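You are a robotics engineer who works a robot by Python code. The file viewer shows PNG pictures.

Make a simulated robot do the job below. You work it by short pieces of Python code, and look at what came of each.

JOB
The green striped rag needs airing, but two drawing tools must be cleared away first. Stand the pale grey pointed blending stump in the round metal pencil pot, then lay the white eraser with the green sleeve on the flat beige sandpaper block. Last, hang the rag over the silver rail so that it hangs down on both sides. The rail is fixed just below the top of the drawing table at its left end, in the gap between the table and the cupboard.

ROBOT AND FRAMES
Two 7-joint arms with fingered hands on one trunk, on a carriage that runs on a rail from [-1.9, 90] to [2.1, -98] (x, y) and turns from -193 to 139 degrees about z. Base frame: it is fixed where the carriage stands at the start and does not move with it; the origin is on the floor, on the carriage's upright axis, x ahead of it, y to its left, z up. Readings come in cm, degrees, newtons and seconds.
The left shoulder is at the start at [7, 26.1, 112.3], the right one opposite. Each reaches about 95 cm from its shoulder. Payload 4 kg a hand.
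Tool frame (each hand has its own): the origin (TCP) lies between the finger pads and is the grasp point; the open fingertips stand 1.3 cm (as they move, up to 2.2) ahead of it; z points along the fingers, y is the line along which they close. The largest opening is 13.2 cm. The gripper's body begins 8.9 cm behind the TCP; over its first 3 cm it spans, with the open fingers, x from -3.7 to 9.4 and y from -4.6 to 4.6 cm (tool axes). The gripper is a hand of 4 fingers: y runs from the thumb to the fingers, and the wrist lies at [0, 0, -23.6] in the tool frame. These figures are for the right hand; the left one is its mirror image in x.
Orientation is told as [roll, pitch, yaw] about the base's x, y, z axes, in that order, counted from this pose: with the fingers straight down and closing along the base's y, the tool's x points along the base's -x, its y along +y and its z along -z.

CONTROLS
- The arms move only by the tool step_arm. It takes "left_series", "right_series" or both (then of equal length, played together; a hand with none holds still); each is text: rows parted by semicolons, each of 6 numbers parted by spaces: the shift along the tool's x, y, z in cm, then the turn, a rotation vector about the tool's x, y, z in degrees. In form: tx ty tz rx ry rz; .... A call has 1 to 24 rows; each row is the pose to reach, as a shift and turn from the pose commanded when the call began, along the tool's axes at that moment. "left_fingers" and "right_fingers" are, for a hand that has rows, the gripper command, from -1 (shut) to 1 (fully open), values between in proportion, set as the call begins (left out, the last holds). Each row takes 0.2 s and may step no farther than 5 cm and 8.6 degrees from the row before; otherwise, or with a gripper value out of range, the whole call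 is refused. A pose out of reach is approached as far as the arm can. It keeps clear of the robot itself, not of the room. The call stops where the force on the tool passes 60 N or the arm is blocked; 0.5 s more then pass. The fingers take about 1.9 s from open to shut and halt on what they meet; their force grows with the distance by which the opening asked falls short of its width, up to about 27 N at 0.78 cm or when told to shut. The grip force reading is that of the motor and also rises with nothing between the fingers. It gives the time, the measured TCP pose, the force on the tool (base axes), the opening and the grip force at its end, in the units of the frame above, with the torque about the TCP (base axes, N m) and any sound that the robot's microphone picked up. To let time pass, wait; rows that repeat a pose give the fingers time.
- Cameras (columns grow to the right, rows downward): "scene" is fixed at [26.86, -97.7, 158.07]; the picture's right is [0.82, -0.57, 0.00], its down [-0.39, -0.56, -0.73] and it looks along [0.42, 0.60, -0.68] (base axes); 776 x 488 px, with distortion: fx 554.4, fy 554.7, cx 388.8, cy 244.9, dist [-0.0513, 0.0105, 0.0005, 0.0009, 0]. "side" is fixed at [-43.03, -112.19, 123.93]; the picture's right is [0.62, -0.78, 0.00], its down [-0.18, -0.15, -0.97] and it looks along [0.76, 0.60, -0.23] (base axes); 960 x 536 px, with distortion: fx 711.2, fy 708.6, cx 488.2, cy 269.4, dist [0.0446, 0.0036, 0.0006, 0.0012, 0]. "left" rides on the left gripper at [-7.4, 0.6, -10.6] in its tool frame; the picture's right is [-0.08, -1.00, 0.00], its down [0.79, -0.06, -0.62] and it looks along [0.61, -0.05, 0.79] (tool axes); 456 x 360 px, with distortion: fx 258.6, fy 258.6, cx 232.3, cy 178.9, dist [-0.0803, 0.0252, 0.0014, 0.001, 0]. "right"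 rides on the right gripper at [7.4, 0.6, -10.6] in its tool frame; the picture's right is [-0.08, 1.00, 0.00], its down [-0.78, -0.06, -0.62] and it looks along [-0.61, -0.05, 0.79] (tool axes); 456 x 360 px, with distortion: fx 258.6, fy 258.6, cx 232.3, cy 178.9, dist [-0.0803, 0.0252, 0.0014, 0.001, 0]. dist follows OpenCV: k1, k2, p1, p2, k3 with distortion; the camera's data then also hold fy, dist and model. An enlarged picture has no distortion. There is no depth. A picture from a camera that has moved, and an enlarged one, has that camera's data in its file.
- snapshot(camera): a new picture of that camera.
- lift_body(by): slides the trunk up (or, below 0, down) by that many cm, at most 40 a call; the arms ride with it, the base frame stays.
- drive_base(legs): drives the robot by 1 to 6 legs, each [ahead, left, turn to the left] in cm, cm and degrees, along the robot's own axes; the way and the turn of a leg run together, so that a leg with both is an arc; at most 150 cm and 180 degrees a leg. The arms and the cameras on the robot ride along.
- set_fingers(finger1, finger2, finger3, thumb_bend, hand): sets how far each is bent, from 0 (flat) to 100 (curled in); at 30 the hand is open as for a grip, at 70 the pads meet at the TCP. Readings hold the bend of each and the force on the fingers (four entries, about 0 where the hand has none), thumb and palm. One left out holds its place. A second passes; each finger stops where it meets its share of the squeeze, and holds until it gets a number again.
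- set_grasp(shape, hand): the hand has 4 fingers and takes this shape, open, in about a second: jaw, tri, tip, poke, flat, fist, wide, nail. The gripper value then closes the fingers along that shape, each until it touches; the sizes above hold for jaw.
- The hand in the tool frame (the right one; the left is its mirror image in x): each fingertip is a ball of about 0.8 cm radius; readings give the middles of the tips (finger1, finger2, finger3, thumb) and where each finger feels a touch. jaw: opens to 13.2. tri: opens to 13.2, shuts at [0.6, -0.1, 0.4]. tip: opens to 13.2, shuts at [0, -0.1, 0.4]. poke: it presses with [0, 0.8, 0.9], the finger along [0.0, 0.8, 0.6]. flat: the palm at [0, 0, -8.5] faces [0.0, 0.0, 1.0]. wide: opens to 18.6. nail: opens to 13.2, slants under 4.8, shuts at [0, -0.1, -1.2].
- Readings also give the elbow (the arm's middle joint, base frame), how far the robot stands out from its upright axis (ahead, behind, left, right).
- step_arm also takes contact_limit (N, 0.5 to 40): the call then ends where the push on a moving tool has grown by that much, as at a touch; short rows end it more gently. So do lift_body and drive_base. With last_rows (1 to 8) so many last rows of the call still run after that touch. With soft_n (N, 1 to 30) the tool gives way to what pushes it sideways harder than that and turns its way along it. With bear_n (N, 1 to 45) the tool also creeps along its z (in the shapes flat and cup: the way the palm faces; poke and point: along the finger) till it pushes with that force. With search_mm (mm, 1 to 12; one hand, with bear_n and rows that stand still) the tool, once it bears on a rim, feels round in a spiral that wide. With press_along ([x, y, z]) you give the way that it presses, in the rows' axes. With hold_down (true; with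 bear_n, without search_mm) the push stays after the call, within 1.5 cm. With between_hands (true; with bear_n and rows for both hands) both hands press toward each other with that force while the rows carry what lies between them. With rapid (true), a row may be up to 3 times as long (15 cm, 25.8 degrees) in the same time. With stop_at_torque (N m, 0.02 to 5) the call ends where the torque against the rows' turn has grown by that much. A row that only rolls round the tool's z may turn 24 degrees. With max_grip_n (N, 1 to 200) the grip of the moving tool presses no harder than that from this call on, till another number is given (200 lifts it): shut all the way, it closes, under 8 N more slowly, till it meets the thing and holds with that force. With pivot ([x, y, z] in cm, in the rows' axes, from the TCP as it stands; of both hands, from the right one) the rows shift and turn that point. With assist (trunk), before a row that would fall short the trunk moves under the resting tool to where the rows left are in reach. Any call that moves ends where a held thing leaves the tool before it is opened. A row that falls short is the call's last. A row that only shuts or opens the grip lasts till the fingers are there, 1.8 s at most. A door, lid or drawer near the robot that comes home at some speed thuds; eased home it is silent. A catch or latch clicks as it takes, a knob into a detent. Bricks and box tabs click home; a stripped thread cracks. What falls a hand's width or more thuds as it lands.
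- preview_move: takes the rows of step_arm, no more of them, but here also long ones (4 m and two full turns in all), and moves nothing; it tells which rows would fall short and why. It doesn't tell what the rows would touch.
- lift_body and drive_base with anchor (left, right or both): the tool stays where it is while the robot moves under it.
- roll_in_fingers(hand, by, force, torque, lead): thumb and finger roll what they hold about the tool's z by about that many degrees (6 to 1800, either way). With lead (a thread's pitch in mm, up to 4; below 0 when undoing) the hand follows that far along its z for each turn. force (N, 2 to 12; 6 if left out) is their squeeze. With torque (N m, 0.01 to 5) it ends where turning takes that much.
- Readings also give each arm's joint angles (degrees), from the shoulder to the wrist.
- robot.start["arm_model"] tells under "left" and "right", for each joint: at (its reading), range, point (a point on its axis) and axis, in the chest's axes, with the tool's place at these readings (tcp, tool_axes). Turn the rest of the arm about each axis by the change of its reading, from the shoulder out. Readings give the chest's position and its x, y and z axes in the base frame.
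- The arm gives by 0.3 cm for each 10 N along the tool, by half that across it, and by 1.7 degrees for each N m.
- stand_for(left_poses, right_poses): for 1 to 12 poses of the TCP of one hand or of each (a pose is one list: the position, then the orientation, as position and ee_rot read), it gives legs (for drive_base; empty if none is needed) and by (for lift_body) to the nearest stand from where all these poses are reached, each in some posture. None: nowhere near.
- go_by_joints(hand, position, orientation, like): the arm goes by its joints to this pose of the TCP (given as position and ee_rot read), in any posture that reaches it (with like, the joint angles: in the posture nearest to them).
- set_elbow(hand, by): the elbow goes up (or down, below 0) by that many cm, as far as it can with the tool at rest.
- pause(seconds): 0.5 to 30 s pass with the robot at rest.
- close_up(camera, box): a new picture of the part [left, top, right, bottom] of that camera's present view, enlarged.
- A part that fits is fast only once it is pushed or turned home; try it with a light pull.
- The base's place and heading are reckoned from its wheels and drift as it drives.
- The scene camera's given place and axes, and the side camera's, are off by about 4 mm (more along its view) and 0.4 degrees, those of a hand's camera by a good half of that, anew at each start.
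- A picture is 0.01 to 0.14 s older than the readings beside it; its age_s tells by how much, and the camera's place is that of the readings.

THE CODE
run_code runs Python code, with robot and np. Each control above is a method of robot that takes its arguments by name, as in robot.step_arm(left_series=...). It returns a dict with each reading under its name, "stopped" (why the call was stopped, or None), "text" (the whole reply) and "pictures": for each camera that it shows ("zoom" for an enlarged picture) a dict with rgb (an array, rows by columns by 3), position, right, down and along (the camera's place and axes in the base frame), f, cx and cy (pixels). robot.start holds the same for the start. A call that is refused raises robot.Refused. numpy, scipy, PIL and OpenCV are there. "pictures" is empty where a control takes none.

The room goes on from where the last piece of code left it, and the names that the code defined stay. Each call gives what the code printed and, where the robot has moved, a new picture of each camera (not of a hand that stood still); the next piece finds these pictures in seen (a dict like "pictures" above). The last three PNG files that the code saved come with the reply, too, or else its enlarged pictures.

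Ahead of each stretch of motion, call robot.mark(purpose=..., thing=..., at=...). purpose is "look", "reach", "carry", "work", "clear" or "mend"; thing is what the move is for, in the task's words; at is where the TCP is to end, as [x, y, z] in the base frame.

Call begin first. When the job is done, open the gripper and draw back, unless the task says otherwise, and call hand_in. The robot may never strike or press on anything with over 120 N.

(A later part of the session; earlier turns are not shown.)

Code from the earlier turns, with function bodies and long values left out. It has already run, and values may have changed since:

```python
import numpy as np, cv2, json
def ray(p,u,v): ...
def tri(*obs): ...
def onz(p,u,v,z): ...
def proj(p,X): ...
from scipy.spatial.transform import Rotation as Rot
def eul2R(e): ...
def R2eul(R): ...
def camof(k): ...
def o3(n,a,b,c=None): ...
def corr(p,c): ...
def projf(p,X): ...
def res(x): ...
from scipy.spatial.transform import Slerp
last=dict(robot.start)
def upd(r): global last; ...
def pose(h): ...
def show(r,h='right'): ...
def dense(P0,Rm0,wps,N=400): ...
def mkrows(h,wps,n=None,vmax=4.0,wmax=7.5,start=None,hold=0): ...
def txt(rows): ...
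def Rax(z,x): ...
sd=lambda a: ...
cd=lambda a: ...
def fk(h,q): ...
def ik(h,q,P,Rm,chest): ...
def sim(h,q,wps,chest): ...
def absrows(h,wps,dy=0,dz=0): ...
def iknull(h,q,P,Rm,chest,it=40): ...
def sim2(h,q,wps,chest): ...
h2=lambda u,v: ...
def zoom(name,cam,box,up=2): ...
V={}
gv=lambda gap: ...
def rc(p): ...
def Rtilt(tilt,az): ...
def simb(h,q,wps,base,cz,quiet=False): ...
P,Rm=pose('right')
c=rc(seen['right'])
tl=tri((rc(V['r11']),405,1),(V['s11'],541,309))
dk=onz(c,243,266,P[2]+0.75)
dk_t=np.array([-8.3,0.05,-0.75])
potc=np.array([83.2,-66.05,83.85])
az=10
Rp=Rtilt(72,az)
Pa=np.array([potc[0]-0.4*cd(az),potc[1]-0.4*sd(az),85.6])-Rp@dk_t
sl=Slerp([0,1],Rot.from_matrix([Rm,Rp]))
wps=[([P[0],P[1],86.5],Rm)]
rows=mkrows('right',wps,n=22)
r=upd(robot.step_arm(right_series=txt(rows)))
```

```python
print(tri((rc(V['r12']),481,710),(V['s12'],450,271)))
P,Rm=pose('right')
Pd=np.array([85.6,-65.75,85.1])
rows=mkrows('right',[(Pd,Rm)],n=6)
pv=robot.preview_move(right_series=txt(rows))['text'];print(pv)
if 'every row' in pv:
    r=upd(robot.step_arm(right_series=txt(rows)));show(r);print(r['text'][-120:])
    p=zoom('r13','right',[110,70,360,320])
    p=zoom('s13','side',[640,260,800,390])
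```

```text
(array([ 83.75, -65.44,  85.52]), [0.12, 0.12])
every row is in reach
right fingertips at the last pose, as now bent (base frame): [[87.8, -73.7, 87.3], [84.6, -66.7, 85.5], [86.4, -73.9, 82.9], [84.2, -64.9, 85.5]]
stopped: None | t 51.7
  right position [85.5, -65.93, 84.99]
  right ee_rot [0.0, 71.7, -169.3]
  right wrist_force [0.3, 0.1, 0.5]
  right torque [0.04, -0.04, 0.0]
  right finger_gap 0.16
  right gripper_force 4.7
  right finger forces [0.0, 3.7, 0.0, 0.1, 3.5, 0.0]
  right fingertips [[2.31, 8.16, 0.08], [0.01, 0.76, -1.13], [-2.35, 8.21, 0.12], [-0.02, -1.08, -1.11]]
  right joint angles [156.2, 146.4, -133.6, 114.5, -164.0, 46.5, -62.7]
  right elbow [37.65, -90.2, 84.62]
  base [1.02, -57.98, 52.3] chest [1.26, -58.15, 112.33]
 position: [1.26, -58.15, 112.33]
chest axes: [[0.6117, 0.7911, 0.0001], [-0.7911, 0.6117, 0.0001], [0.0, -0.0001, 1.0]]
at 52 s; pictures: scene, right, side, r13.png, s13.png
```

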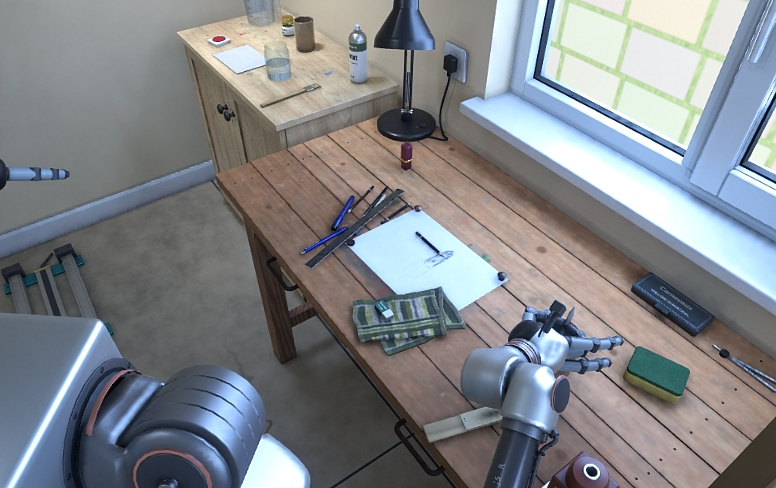

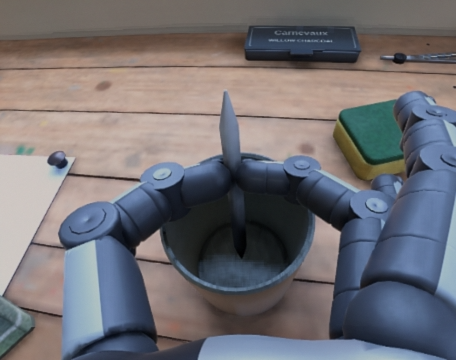

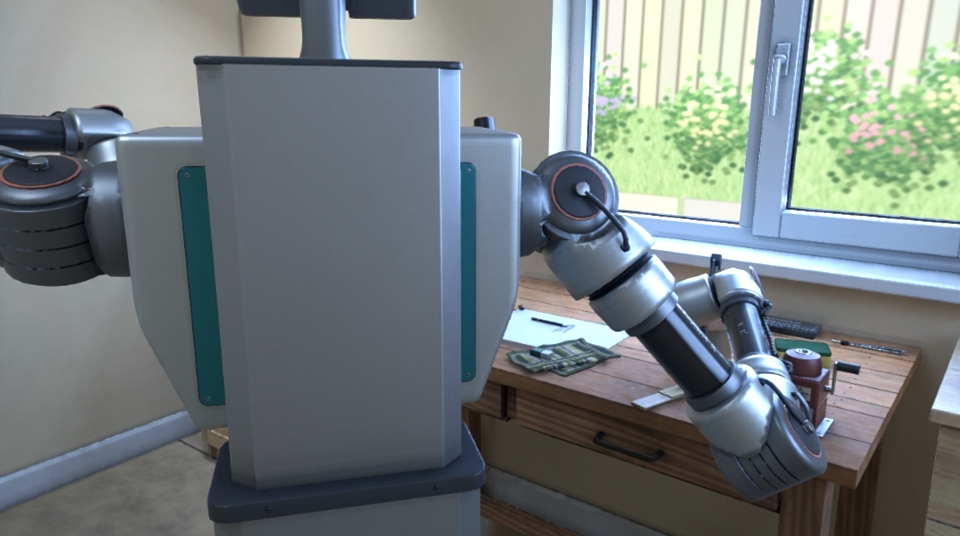

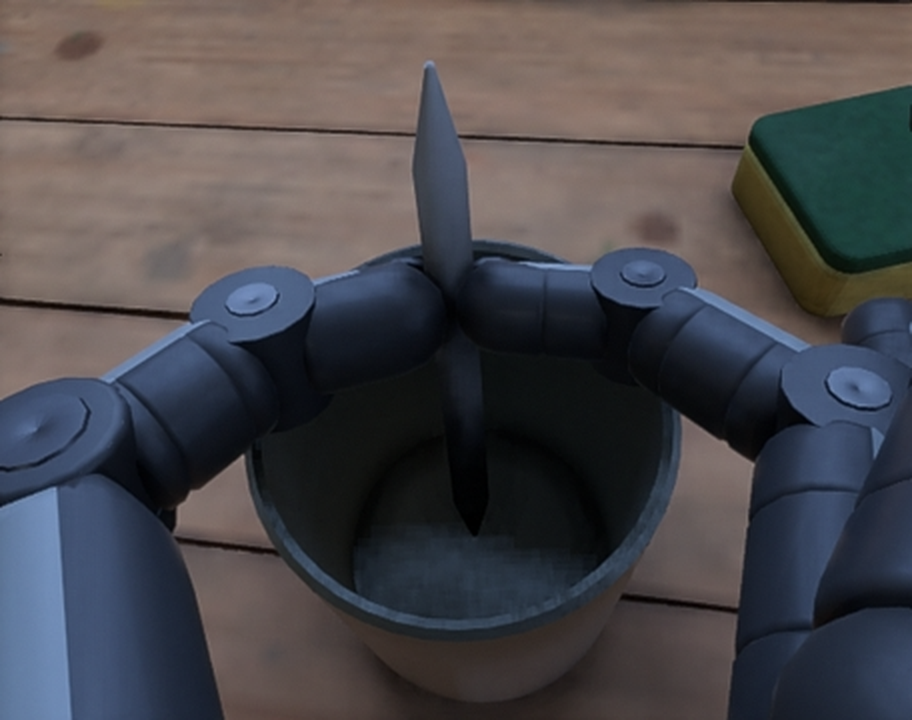

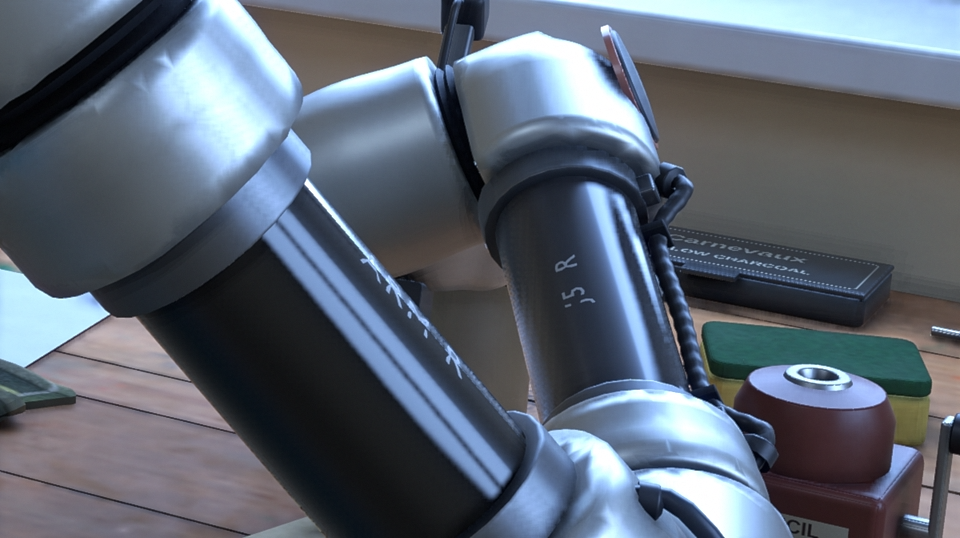

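```python
robot.mark(purpose='clear',thing='pale grey blending stump in the pencil pot',at=[80,-66.5,94])
r=upd(robot.step_arm(right_series='0 0 0 0 0 0',right_fingers=gv(3.0)));show(r);print(r['text'][-60:])
P,Rm=pose('right')
rows=mkrows('right',[(P+[-2.0,-0.35,2.0],Rm),([80,-66,95],Rtilt(52,5))],n=8)
pv=robot.preview_move(right_series=txt(rows))['text'];print(pv)
if 'every row' in pv:
    r=upd(robot.step_arm(right_series=txt(rows)));show(r);print(r['text'][-60:])
    p=zoom('r14','right',[130,60,340,240])
    p=zoom('s14','side',[640,260,800,390])
```

```text
stopped: None | t 54.0
  right position [85.52, -65.82, 84.96]
  right ee_rot [-0.1, 71.7, -169.4]
  right wrist_force [0.7, 0.7, 0.2]
  right torque [0.0, -0.02, -0.01]
  right finger_gap 2.97
  right gripper_force 0.0
  right finger forces [0.1, 0.1, 0.0, 0.0, 0.0, 0.1]
  right fingertips [[2.28, 10.26, -1.23], [0.08, 2.36, -1.06], [-2.32, 10.17, -1.23], [0.01, -2.49, -1.18]]
  right joint angles [156.2, 146.5, -133.7, 114.6, -164.1, 46.5, -62.6]
  right elbow [37.65, -90.2, 84.62]
  base [1.02, -57.98, 52.3] chest [1.26, -58.14, 112.33]
6117, 0.7911, 0.0], [-0.7911, 0.6117, 0.0], [0.0, 0.0, 1.0]]
every row is in reach
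right fingertips at the last pose, as now bent (base frame): [[81.3, -76.0, 97.7], [79.3, -68.2, 95.8], [78.5, -76.2, 94.1], [78.9, -63.5, 95.9]]
stopped: None | t 57.0
  right position [79.98, -65.68, 95.22]
  right ee_rot [0.3, 52.1, -175.3]
  right wrist_force [0.5, 0.2, 0.8]
  right torque [0.01, -0.01, 0.03]
  right finger_gap 2.97
  right gripper_force 0.0
  right finger forces [0.0, 0.1, 0.1, 0.1, 0.1, 0.0]
  right fingertips [[2.28, 10.26, -1.23], [0.08, 2.36, -1.06], [-2.32, 10.17, -1.23], [0.01, -2.49, -1.18]]
  right joint angles [142.9, 119.1, -120.5, 123.9, -141.9, 84.4, -41.9]
  right elbow [47.78, -95.72, 98.73]
  base [1.02, -57.98, 52.3] chest [1.26, -58.14, 112.32]
6117, 0.7911, 0.0], [-0.7911, 0.6117, 0.0], [0.0, 0.0, 1.0]]
at 57 s; pictures: scene, right, side, r14.png, s14.png
```

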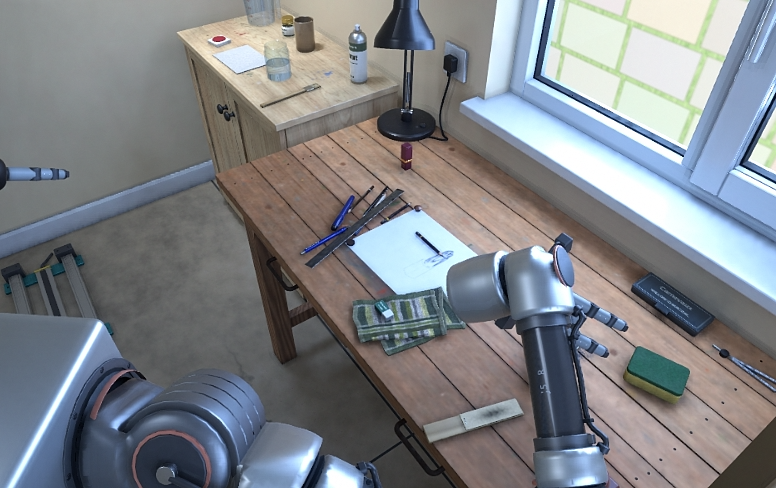

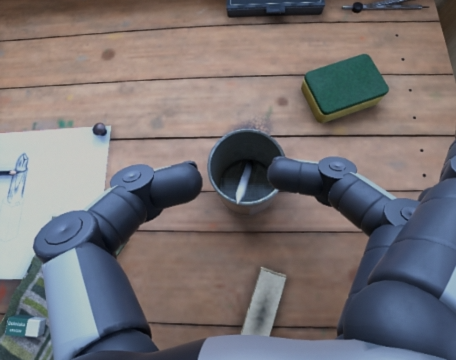

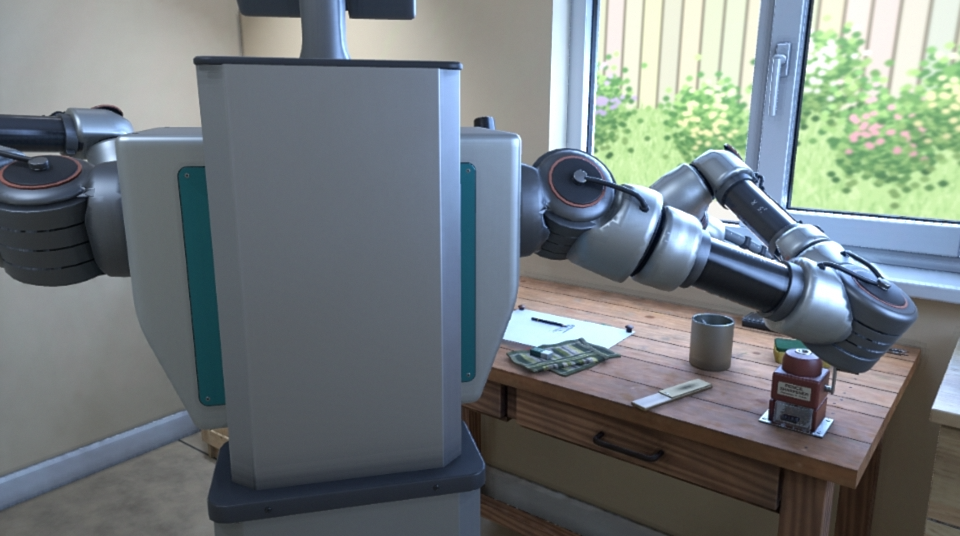

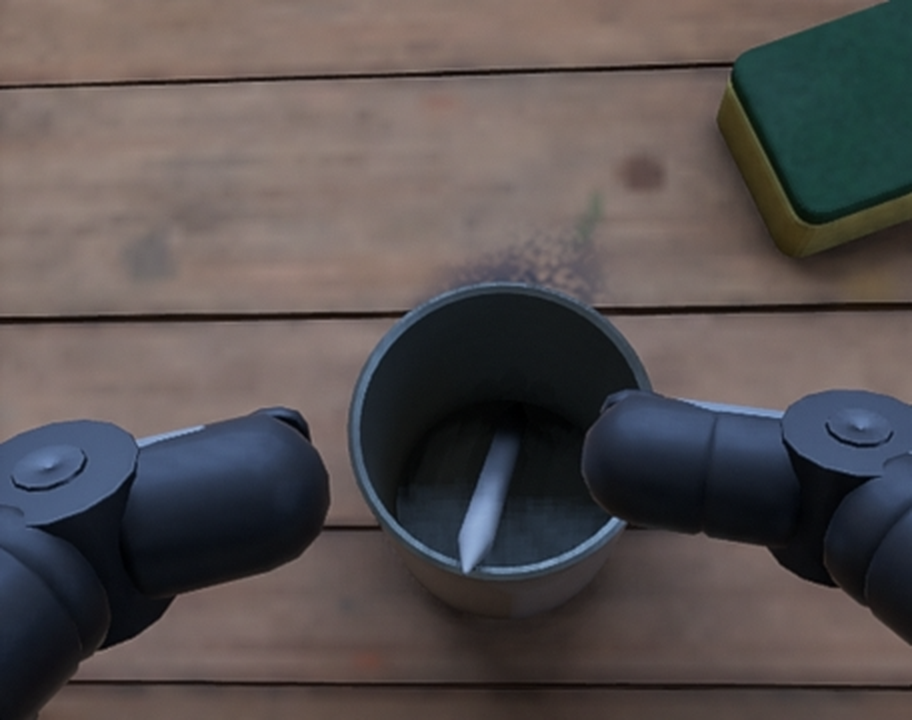

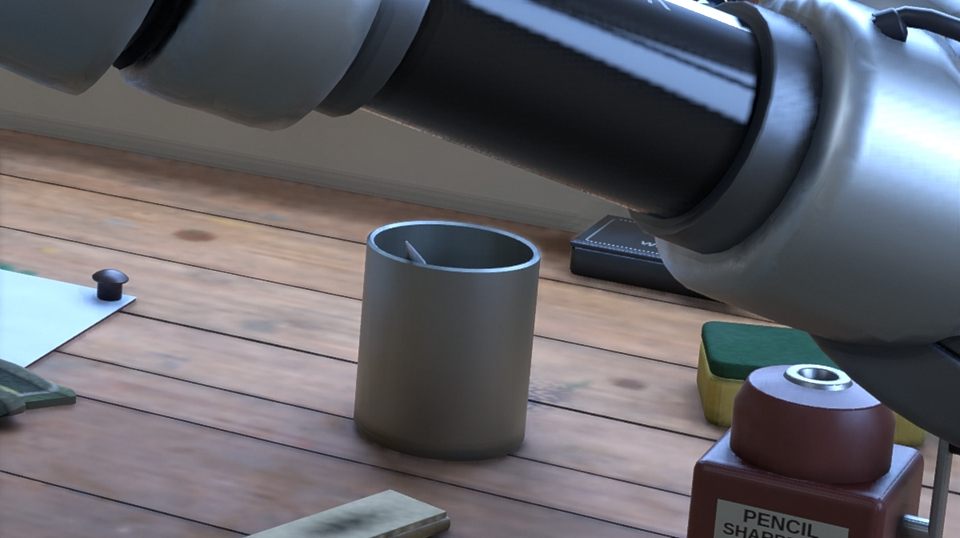

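```python
Re=eul2R([0,0,91])
rows=mkrows('right',[([65.3,-39.9,87],Re)])
pv=robot.preview_move(right_series=txt(rows))['text'];print(len(rows),pv)
if 'every row' in pv:
    robot.mark(purpose='reach',thing='white eraser with the green sleeve',at=[65.3,-39.9,77])
    r=upd(robot.step_arm(right_series=txt(rows)));show(r)
    E1=r['pictures']['right']
    r=upd(robot.drive_base(legs=[[14.4,31.0,-52.3]],anchor='right'));show(r)
    r=upd(robot.set_grasp(shape='tip',hand='right'));show(r)
    p=zoom('r15','right',[130,20,340,200])
```

```text
16 every row is in reach
right fingertips at the last pose, as now bent (base frame): [[55.1, -42.6, 88.2], [63.0, -40.1, 88.1], [55.0, -38.0, 88.2], [67.8, -40.1, 88.2]]
stopped: None | t 60.6
  right position [65.35, -40.04, 87.14]
  right ee_rot [0.1, -0.2, 91.0]
  right wrist_force [0.5, -0.3, 0.3]
  right torque [0.0, 0.0, -0.02]
  right finger_gap 2.97
  right gripper_force 0.0
  right finger forces [0.1, 0.0, 0.0, 0.0, 0.0, 0.0]
  right fingertips [[2.28, 10.26, -1.23], [0.08, 2.36, -1.06], [-2.32, 10.17, -1.23], [0.01, -2.49, -1.18]]
  right joint angles [107.2, 62.3, -116.7, 92.8, -82.5, 78.2, 79.2]
  right elbow [63.3, -72.38, 116.98]
  base [1.02, -57.98, 52.3] chest [1.23, -58.1, 112.53]
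Traceback (most recent call last):
  File "code34", line 8, in <module>
    E1=r['pictures']['right']
       ~~~~~~~~~~~~~^^^^^^^^^
KeyError: 'right'
at 61 s; pictures: scene, right, side
```

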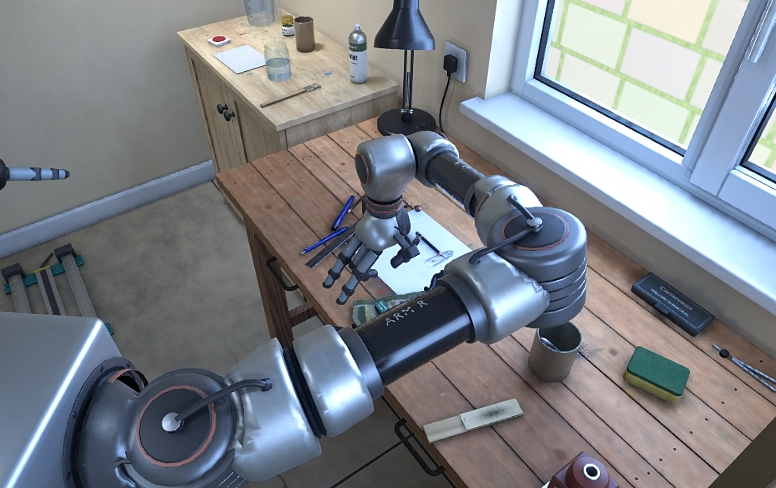

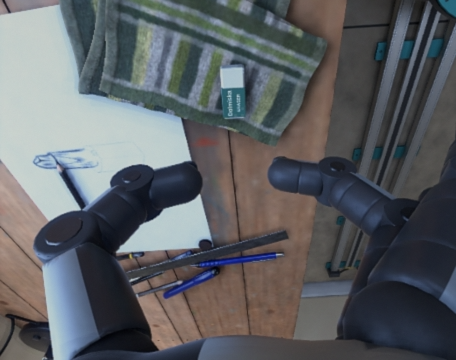

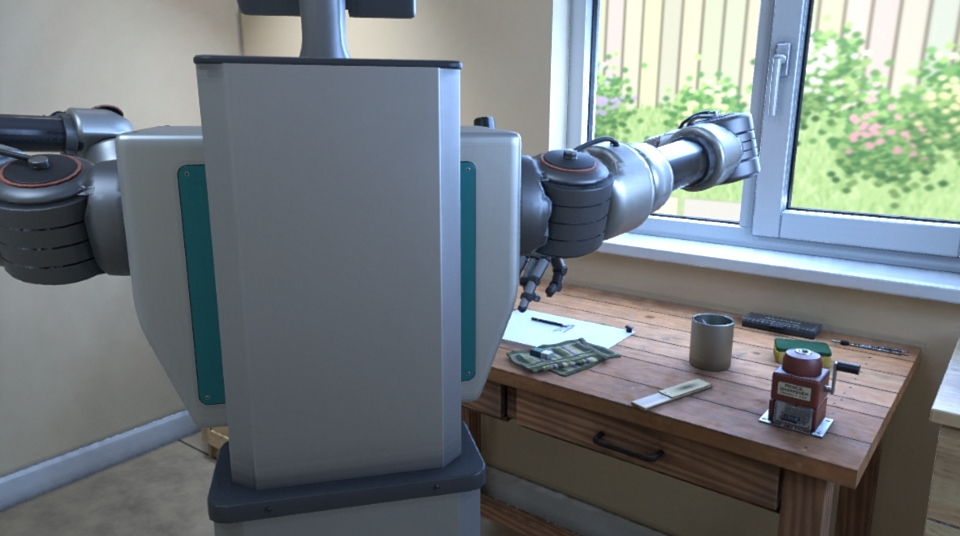

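```python
r=upd(robot.drive_base(legs=[[14.4,31.0,-52.3]],anchor='right'));show(r)
if r['stopped'] is None:
    r=upd(robot.set_grasp(shape='tip',hand='right'));show(r)
p=zoom('r15','right',[130,0,340,180])
p=zoom('s15','side',[495,270,655,385])
```

```text
stopped: None | t 68.7
  right position [65.32, -40.03, 87.17]
  right ee_rot [0.2, -0.3, 91.0]
  right wrist_force [0.1, -0.3, -0.6]
  right torque [0.01, -0.04, 0.03]
  right finger_gap 2.97
  right gripper_force 0.0
  right finger forces [0.0, 0.0, 0.0, 0.0, 0.0, 0.1]
  right fingertips [[2.28, 10.26, -1.23], [0.08, 2.36, -1.06], [-2.32, 10.17, -1.23], [0.01, -2.49, -1.18]]
  right joint angles [98.8, 23.9, -109.9, 66.7, -75.7, 78.5, 38.7]
  right elbow [42.29, -63.61, 116.57]
  base [0.76, -25.1, -0.1] chest [0.53, -24.96, 112.27]
stopped: None | t 69.6
  right position [65.31, -40.06, 87.17]
  right ee_rot [0.2, -0.3, 91.0]
  right wrist_force [-0.1, -0.2, 0.4]
  right torque [0.0, -0.01, 0.01]
  right finger_gap 13.1
  right gripper_force 0.1
  right finger forces [0.0, 0.1, 0.1, 0.0, 0.1, 0.1]
  right fingertips [[2.28, 10.26, -1.23], [0.05, 7.42, 0.45], [-2.32, 10.17, -1.23], [0.03, -7.31, 0.52]]
  right joint angles [98.8, 24.0, -109.9, 66.7, -75.7, 78.5, 38.8]
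  right elbow [42.29, -63.61, 116.57]
  base [0.76, -25.1, -0.1] chest [0.53, -24.97, 112.27]
at 70 s; pictures: scene, right, left, side, r15.png, s15.png
```

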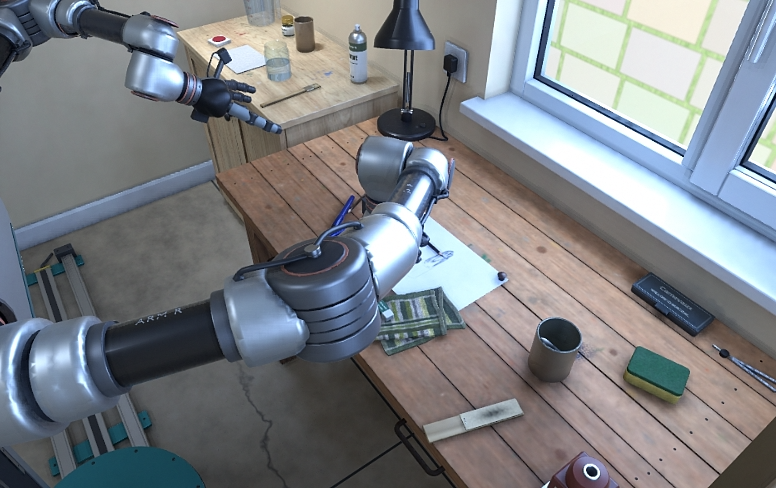

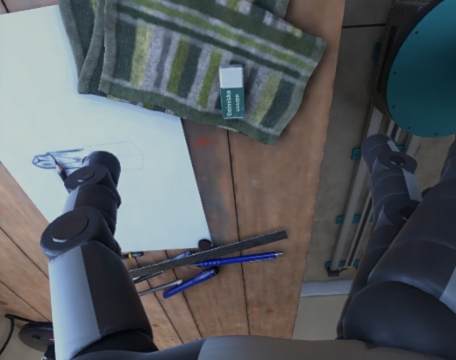

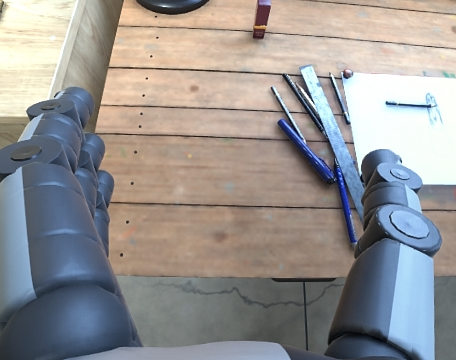

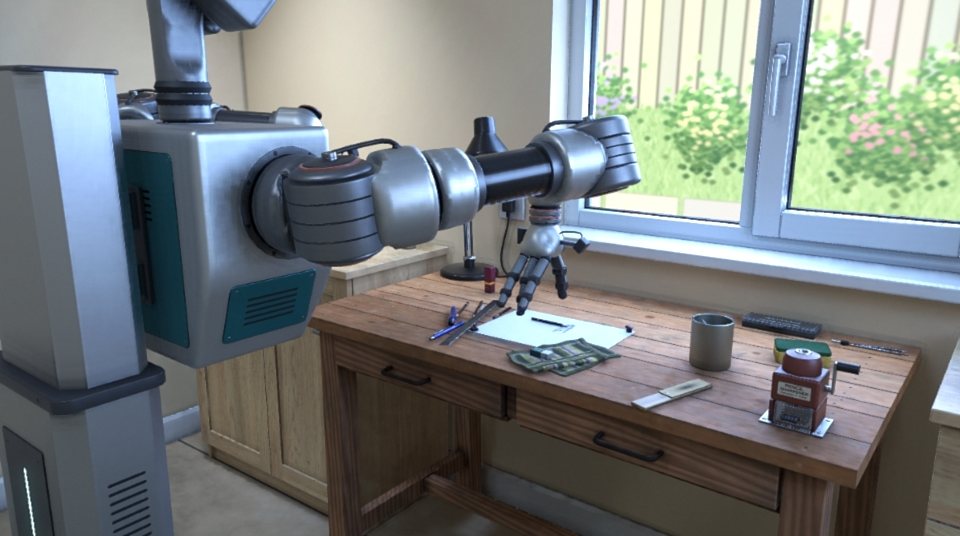

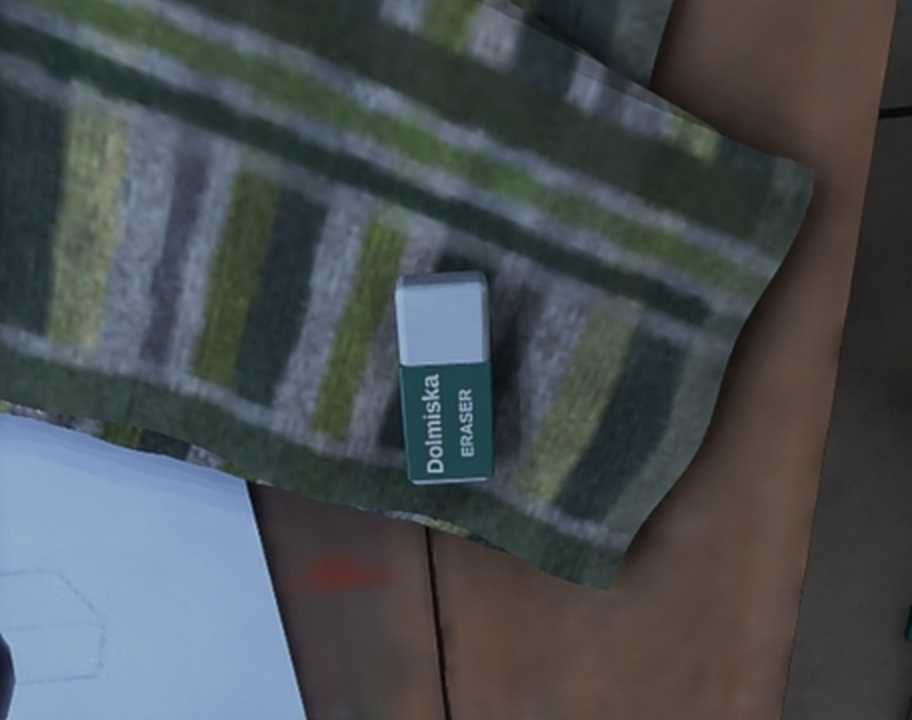

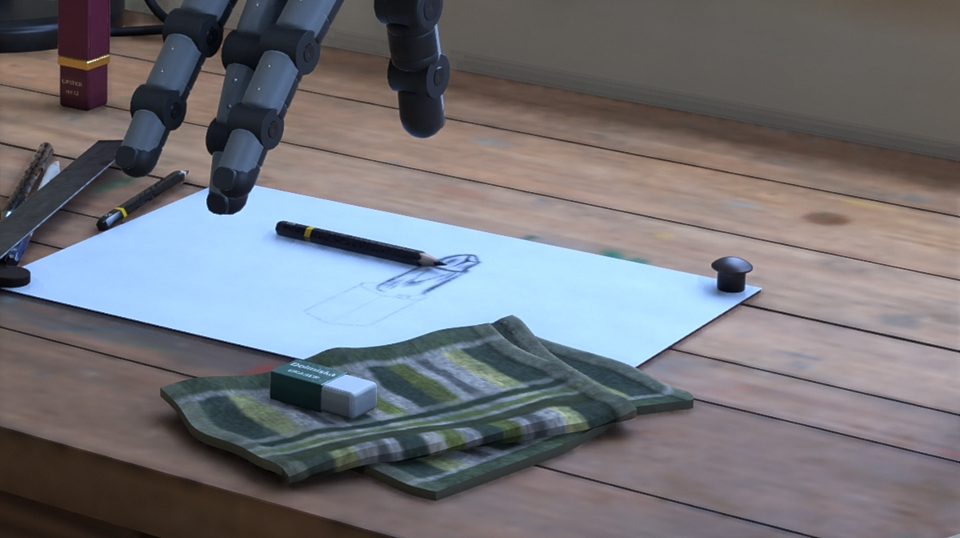

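```python
c=rc(V['r15']);s=V['s15']
print(tri((c,408,482),(s,302,359)),tri((c,493,480),(s,271,372)),tri((c,400,366),(s,346,375)),tri((c,490,364),(s,321,385)))
cs=np.array([onz(c,u,v,76.85) for u,v in[(408,484),(493,482),(396,283),(487,281)]]);print(cs)
Ec=cs.mean(0);d=(cs[0]+cs[1]-cs[2]-cs[3]);yawE=np.degrees(np.arctan2(d[1],d[0]));print(Ec,yawE)
P,Rm=pose('right')
for t in last['right_fingertips']: print(proj(s,P+Rm@t))
Re=eul2R([0,0,yawE]);Ge=np.array([Ec[0],Ec[1],76.8])+0.15*Re[:,1]
r=upd(robot.step_arm(right_series=txt(mkrows('right',[([Ge[0],Ge[1],78.8],Re)],n=9)),right_fingers=gv(3.0)));show(r)
p=zoom('r16','right',[150,70,320,205])
p=zoom('s16','side',[500,315,600,380])
```

```text
(array([ 66.5 , -37.68,  76.91]), [0.03, 0.03]) (array([ 64.54, -37.52,  76.83]), [0.02, 0.02]) (array([ 66.4 , -40.13,  76.73]), [0.11, 0.11]) (array([ 64.5 , -40.13,  76.85]), [0.07, 0.07])
[[ 66.49 -37.57  76.85]
 [ 64.55 -37.5   76.85]
 [ 66.37 -41.94  76.85]
 [ 64.53 -41.86  76.85]]
[ 65.485  -39.7175  76.85  ] 89.08124609341783
[241.  177.1]
[234.4 191.9]
[144.  155.1]
[432.1 114.7]
stopped: None | t 71.9
  right position [65.27, -39.77, 78.66]
  right ee_rot [0.2, 0.2, 88.9]
  right wrist_force [-0.6, 0.1, -0.5]
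  right torque [-0.03, -0.03, 0.02]
  right finger_gap 3.24
  right gripper_force 3.6
  right finger forces [0.0, 0.0, 0.1, 0.1, 0.0, 0.0]
  right fingertips [[2.31, 10.14, -1.08], [0.06, 1.8, 0.39], [-2.28, 10.1, -1.01], [0.06, -2.9, 0.31]]
  right joint angles [91.6, 22.0, -111.6, 63.8, -79.2, 72.2, 40.7]
  right elbow [43.07, -62.34, 111.82]
  base [0.76, -25.1, -0.1] chest [0.53, -24.96, 112.27]
at 72 s; pictures: scene, right, side, r16.png, s16.png
```

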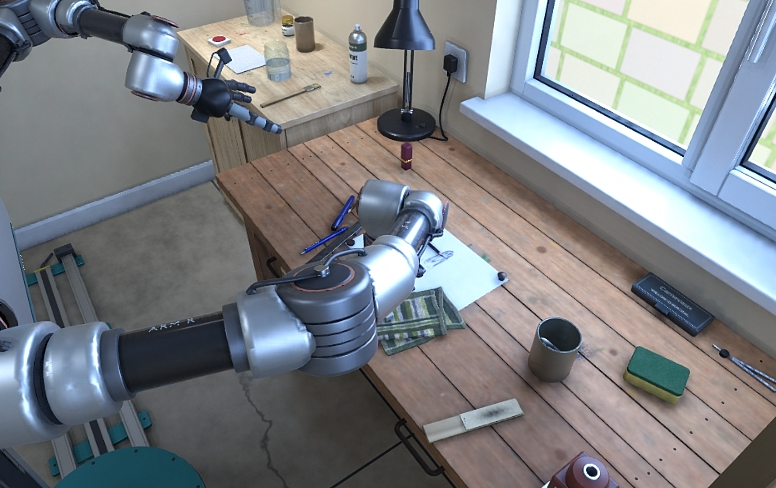

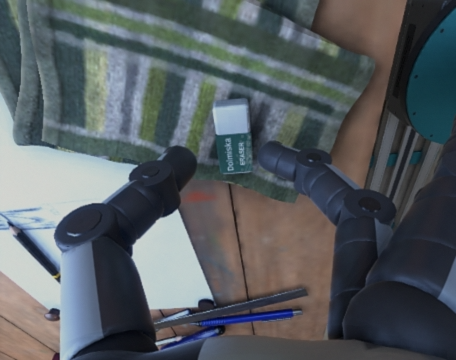

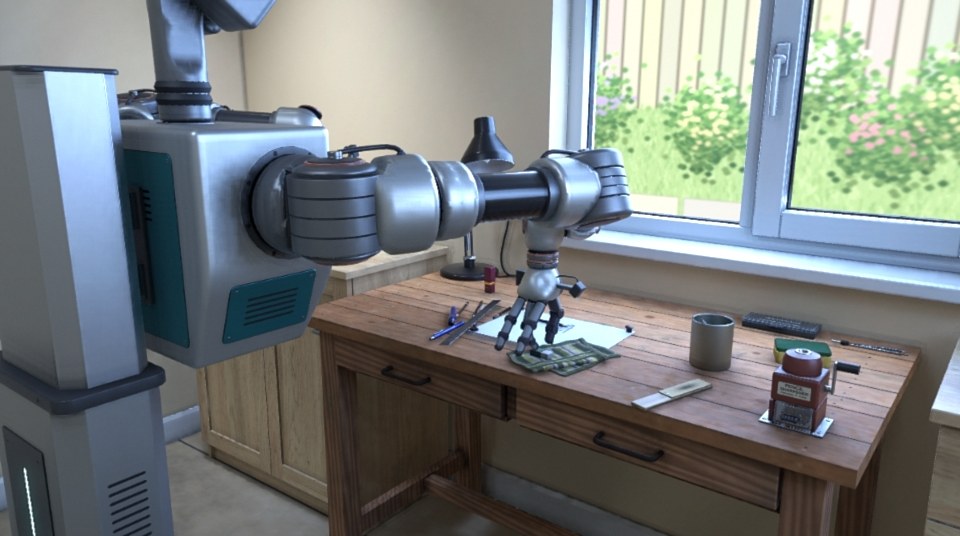

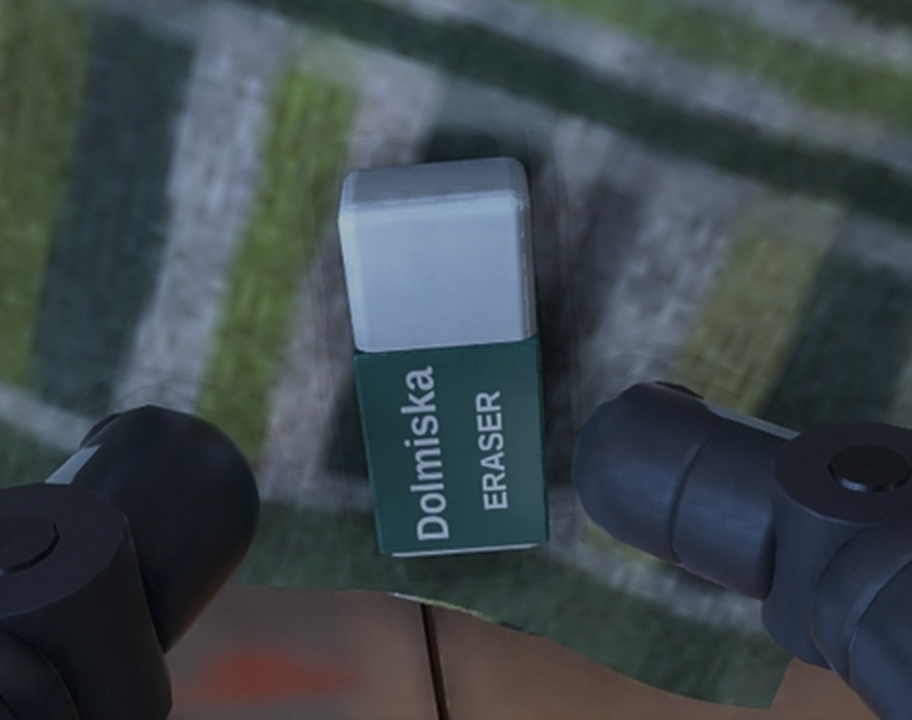

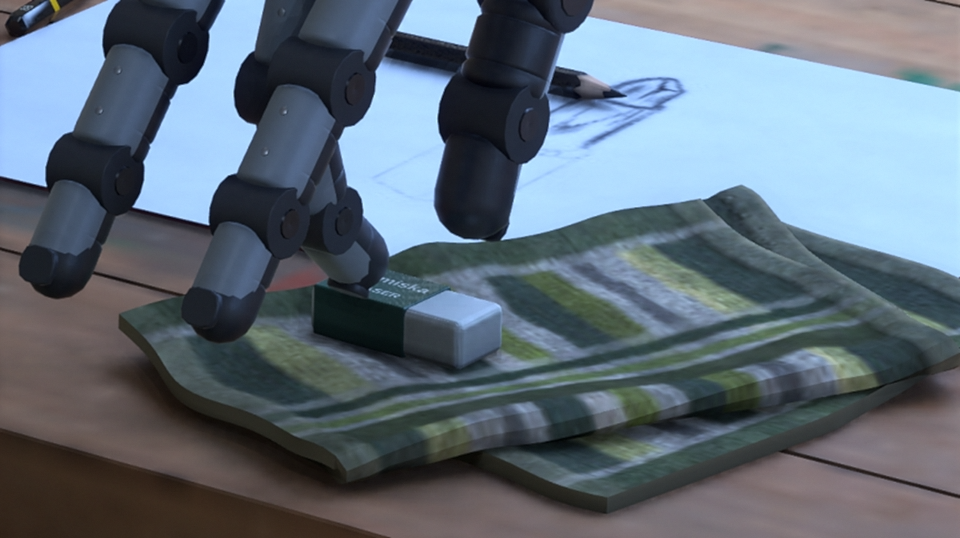

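```python
c=rc(V['r16']);P,Rm=pose('right')
print(tri((c,379,553),(rc(V['r15']),408,482)),tri((c,549,543),(rc(V['r15']),493,480)),tri((c,540,339),(V['s16'],405,308)))
cs=np.array([onz(c,u,v,76.8) for u,v in[(379,556),(549,547),(340,208),(529,192)]]);print(cs,((cs-P)@Rm).round(2))
Ec=cs.mean(0);d=(cs[0]+cs[1]-cs[2]-cs[3]);yawE=np.degrees(np.arctan2(d[1],d[0]));print(Ec,yawE)
Re=eul2R([0,0,yawE]);Ge=np.array([Ec[0],Ec[1],76.7])+0.25*Re[:,1]
r=upd(robot.step_arm(right_series=txt(mkrows('right',[(Ge,Re)],n=4)),contact_limit=2));show(r)
p=zoom('r17','right',[150,70,320,205])
p=zoom('s17','side',[500,315,600,380])
```

```text
(array([ 66.49, -37.49,  76.58]), [0.01, 0.01]) (array([ 64.5 , -37.39,  76.52]), [0.04, 0.04]) (array([ 64.41, -40.22,  76.91]), [0.07, 0.07])
[[ 66.46 -37.61  76.8 ]
 [ 64.47 -37.54  76.8 ]
 [ 66.3  -41.85  76.8 ]
 [ 64.46 -41.83  76.8 ]] [[-2.19 -1.15  1.85]
 [-2.22  0.84  1.86]
 [ 2.05 -1.08  1.86]
 [ 2.07  0.76  1.87]]
[ 65.4225 -39.7075  76.8   ] 88.85826573984191
stopped: stopped in row 4 (right hand): the force on the tool changed by as much as was asked; the commanded pose now lies on the row's line, as far along as the tool got | t 73.6
  right position [65.15, -39.55, 77.01]
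  right ee_rot [-0.3, -0.3, 88.9]
  right wrist_force [-0.4, -0.1, 0.6]
  right torque [0.01, 0.0, 0.01]
  right finger_gap 3.1
  right gripper_force 0.0
  right finger forces [0.0, 0.0, 0.0, 0.0, 0.1, 0.0]
  right fingertips [[2.35, 10.05, -0.99], [0.01, 2.29, 0.48], [-2.28, 10.1, -1.01], [-0.02, -2.52, 0.31]]
  right joint angles [89.9, 21.9, -111.7, 63.4, -79.9, 70.3, 40.7]
  right elbow [43.23, -62.54, 111.25]
  base [0.76, -25.1, -0.1] chest [0.5, -24.97, 112.27]
at 74 s; pictures: scene, right, side, r17.png, s17.png
```

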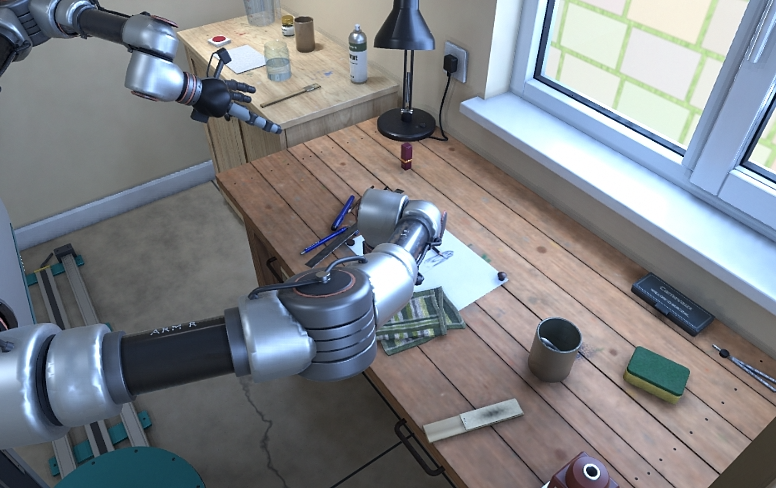

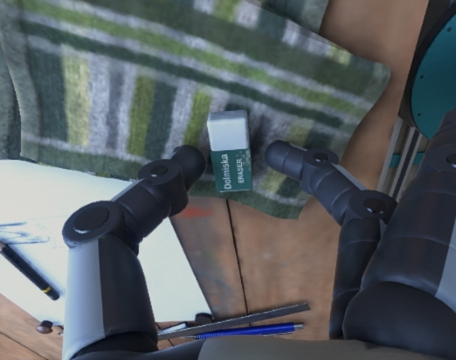

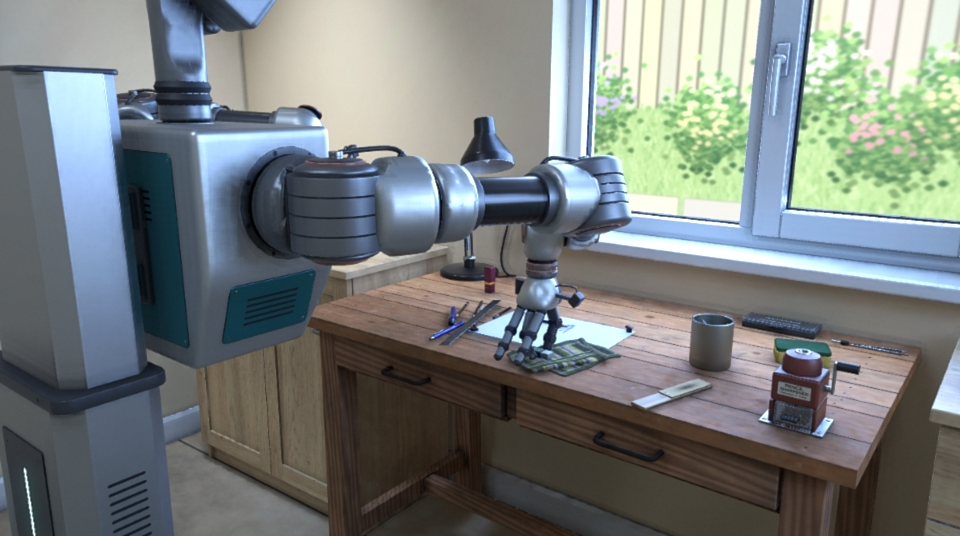

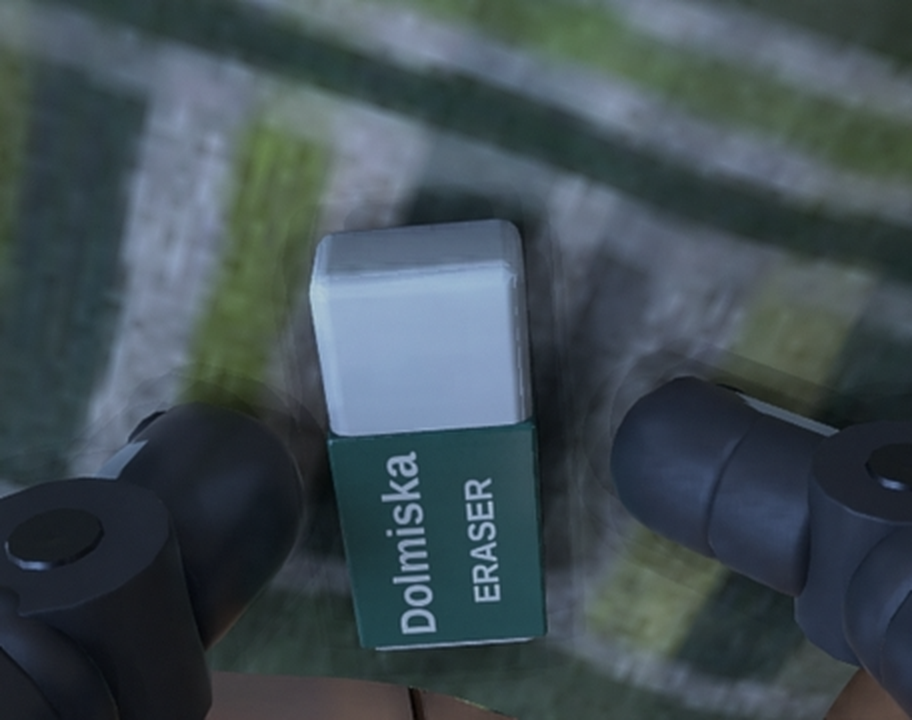

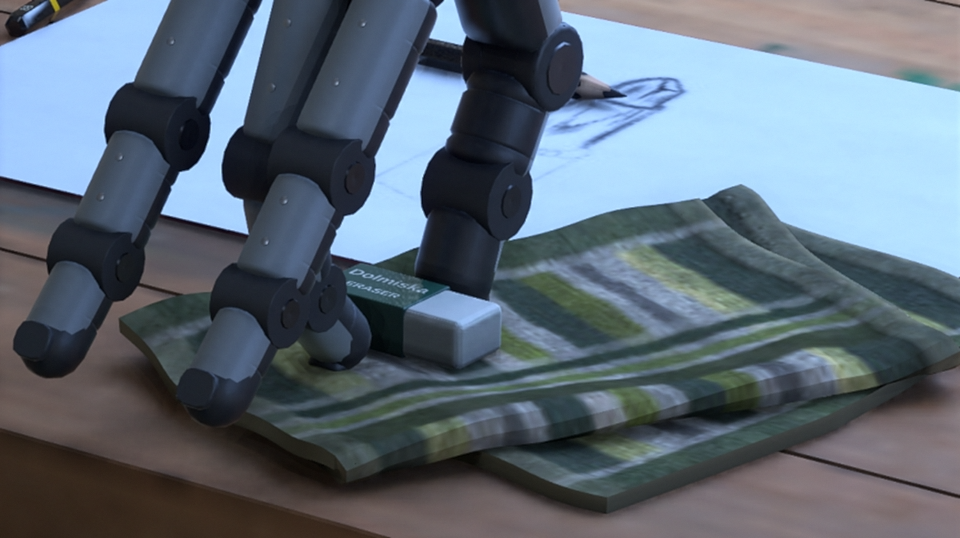

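```python
P,Rm=pose('right')
r=upd(robot.step_arm(right_series=txt(mkrows('right',[(P+[0.22,-0.15,-0.32],Rm)],n=2))));show(r)
r=upd(robot.step_arm(right_series='0 0 0 0 0 0',right_fingers=-1,max_grip_n=5));show(r)
p=zoom('r18','right',[150,70,320,205])
p=zoom('s18','side',[500,315,600,380])
```

```text
stopped: None | t 74.3
  right position [65.44, -39.72, 76.91]
  right ee_rot [-0.2, -0.3, 88.9]
  right wrist_force [-2.1, 0.8, 4.5]
  right torque [0.05, 0.07, 0.0]
  right finger_gap 3.15
  right gripper_force 0.0
  right finger forces [0.0, 0.0, 0.0, 0.0, 0.0, 0.0]
  right fingertips [[2.35, 10.05, -0.99], [0.01, 2.29, 0.48], [-2.28, 10.1, -1.01], [0.01, -2.42, 0.25]]
  right joint angles [89.7, 21.7, -111.6, 62.6, -79.7, 70.4, 40.1]
  right elbow [43.34, -62.18, 111.14]
  base [0.75, -25.1, -0.1] chest [0.48, -24.86, 112.19]
stopped: None | t 75.0
  right position [65.47, -39.74, 76.9]
  right ee_rot [-0.3, -0.3, 88.9]
  right wrist_force [-0.2, 0.6, 4.1]
  right torque [0.01, 0.03, 0.05]
  right finger_gap 2.16
  right gripper_force 0.1
  right finger forces [0.0, 0.0, 0.1, 0.1, 0.2, 0.0]
  right fingertips [[2.35, 10.05, -0.99], [0.01, 1.79, 0.57], [-2.31, 9.94, -0.9], [0.03, -2.01, 0.38]]
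  right joint angles [89.7, 21.7, -111.6, 62.6, -79.8, 70.4, 40.2]
  right elbow [43.34, -62.18, 111.14]
  base [0.76, -25.1, -0.1] chest [0.49, -24.87, 112.19]
at 75 s; pictures: scene, right, side, r18.png, s18.png
```

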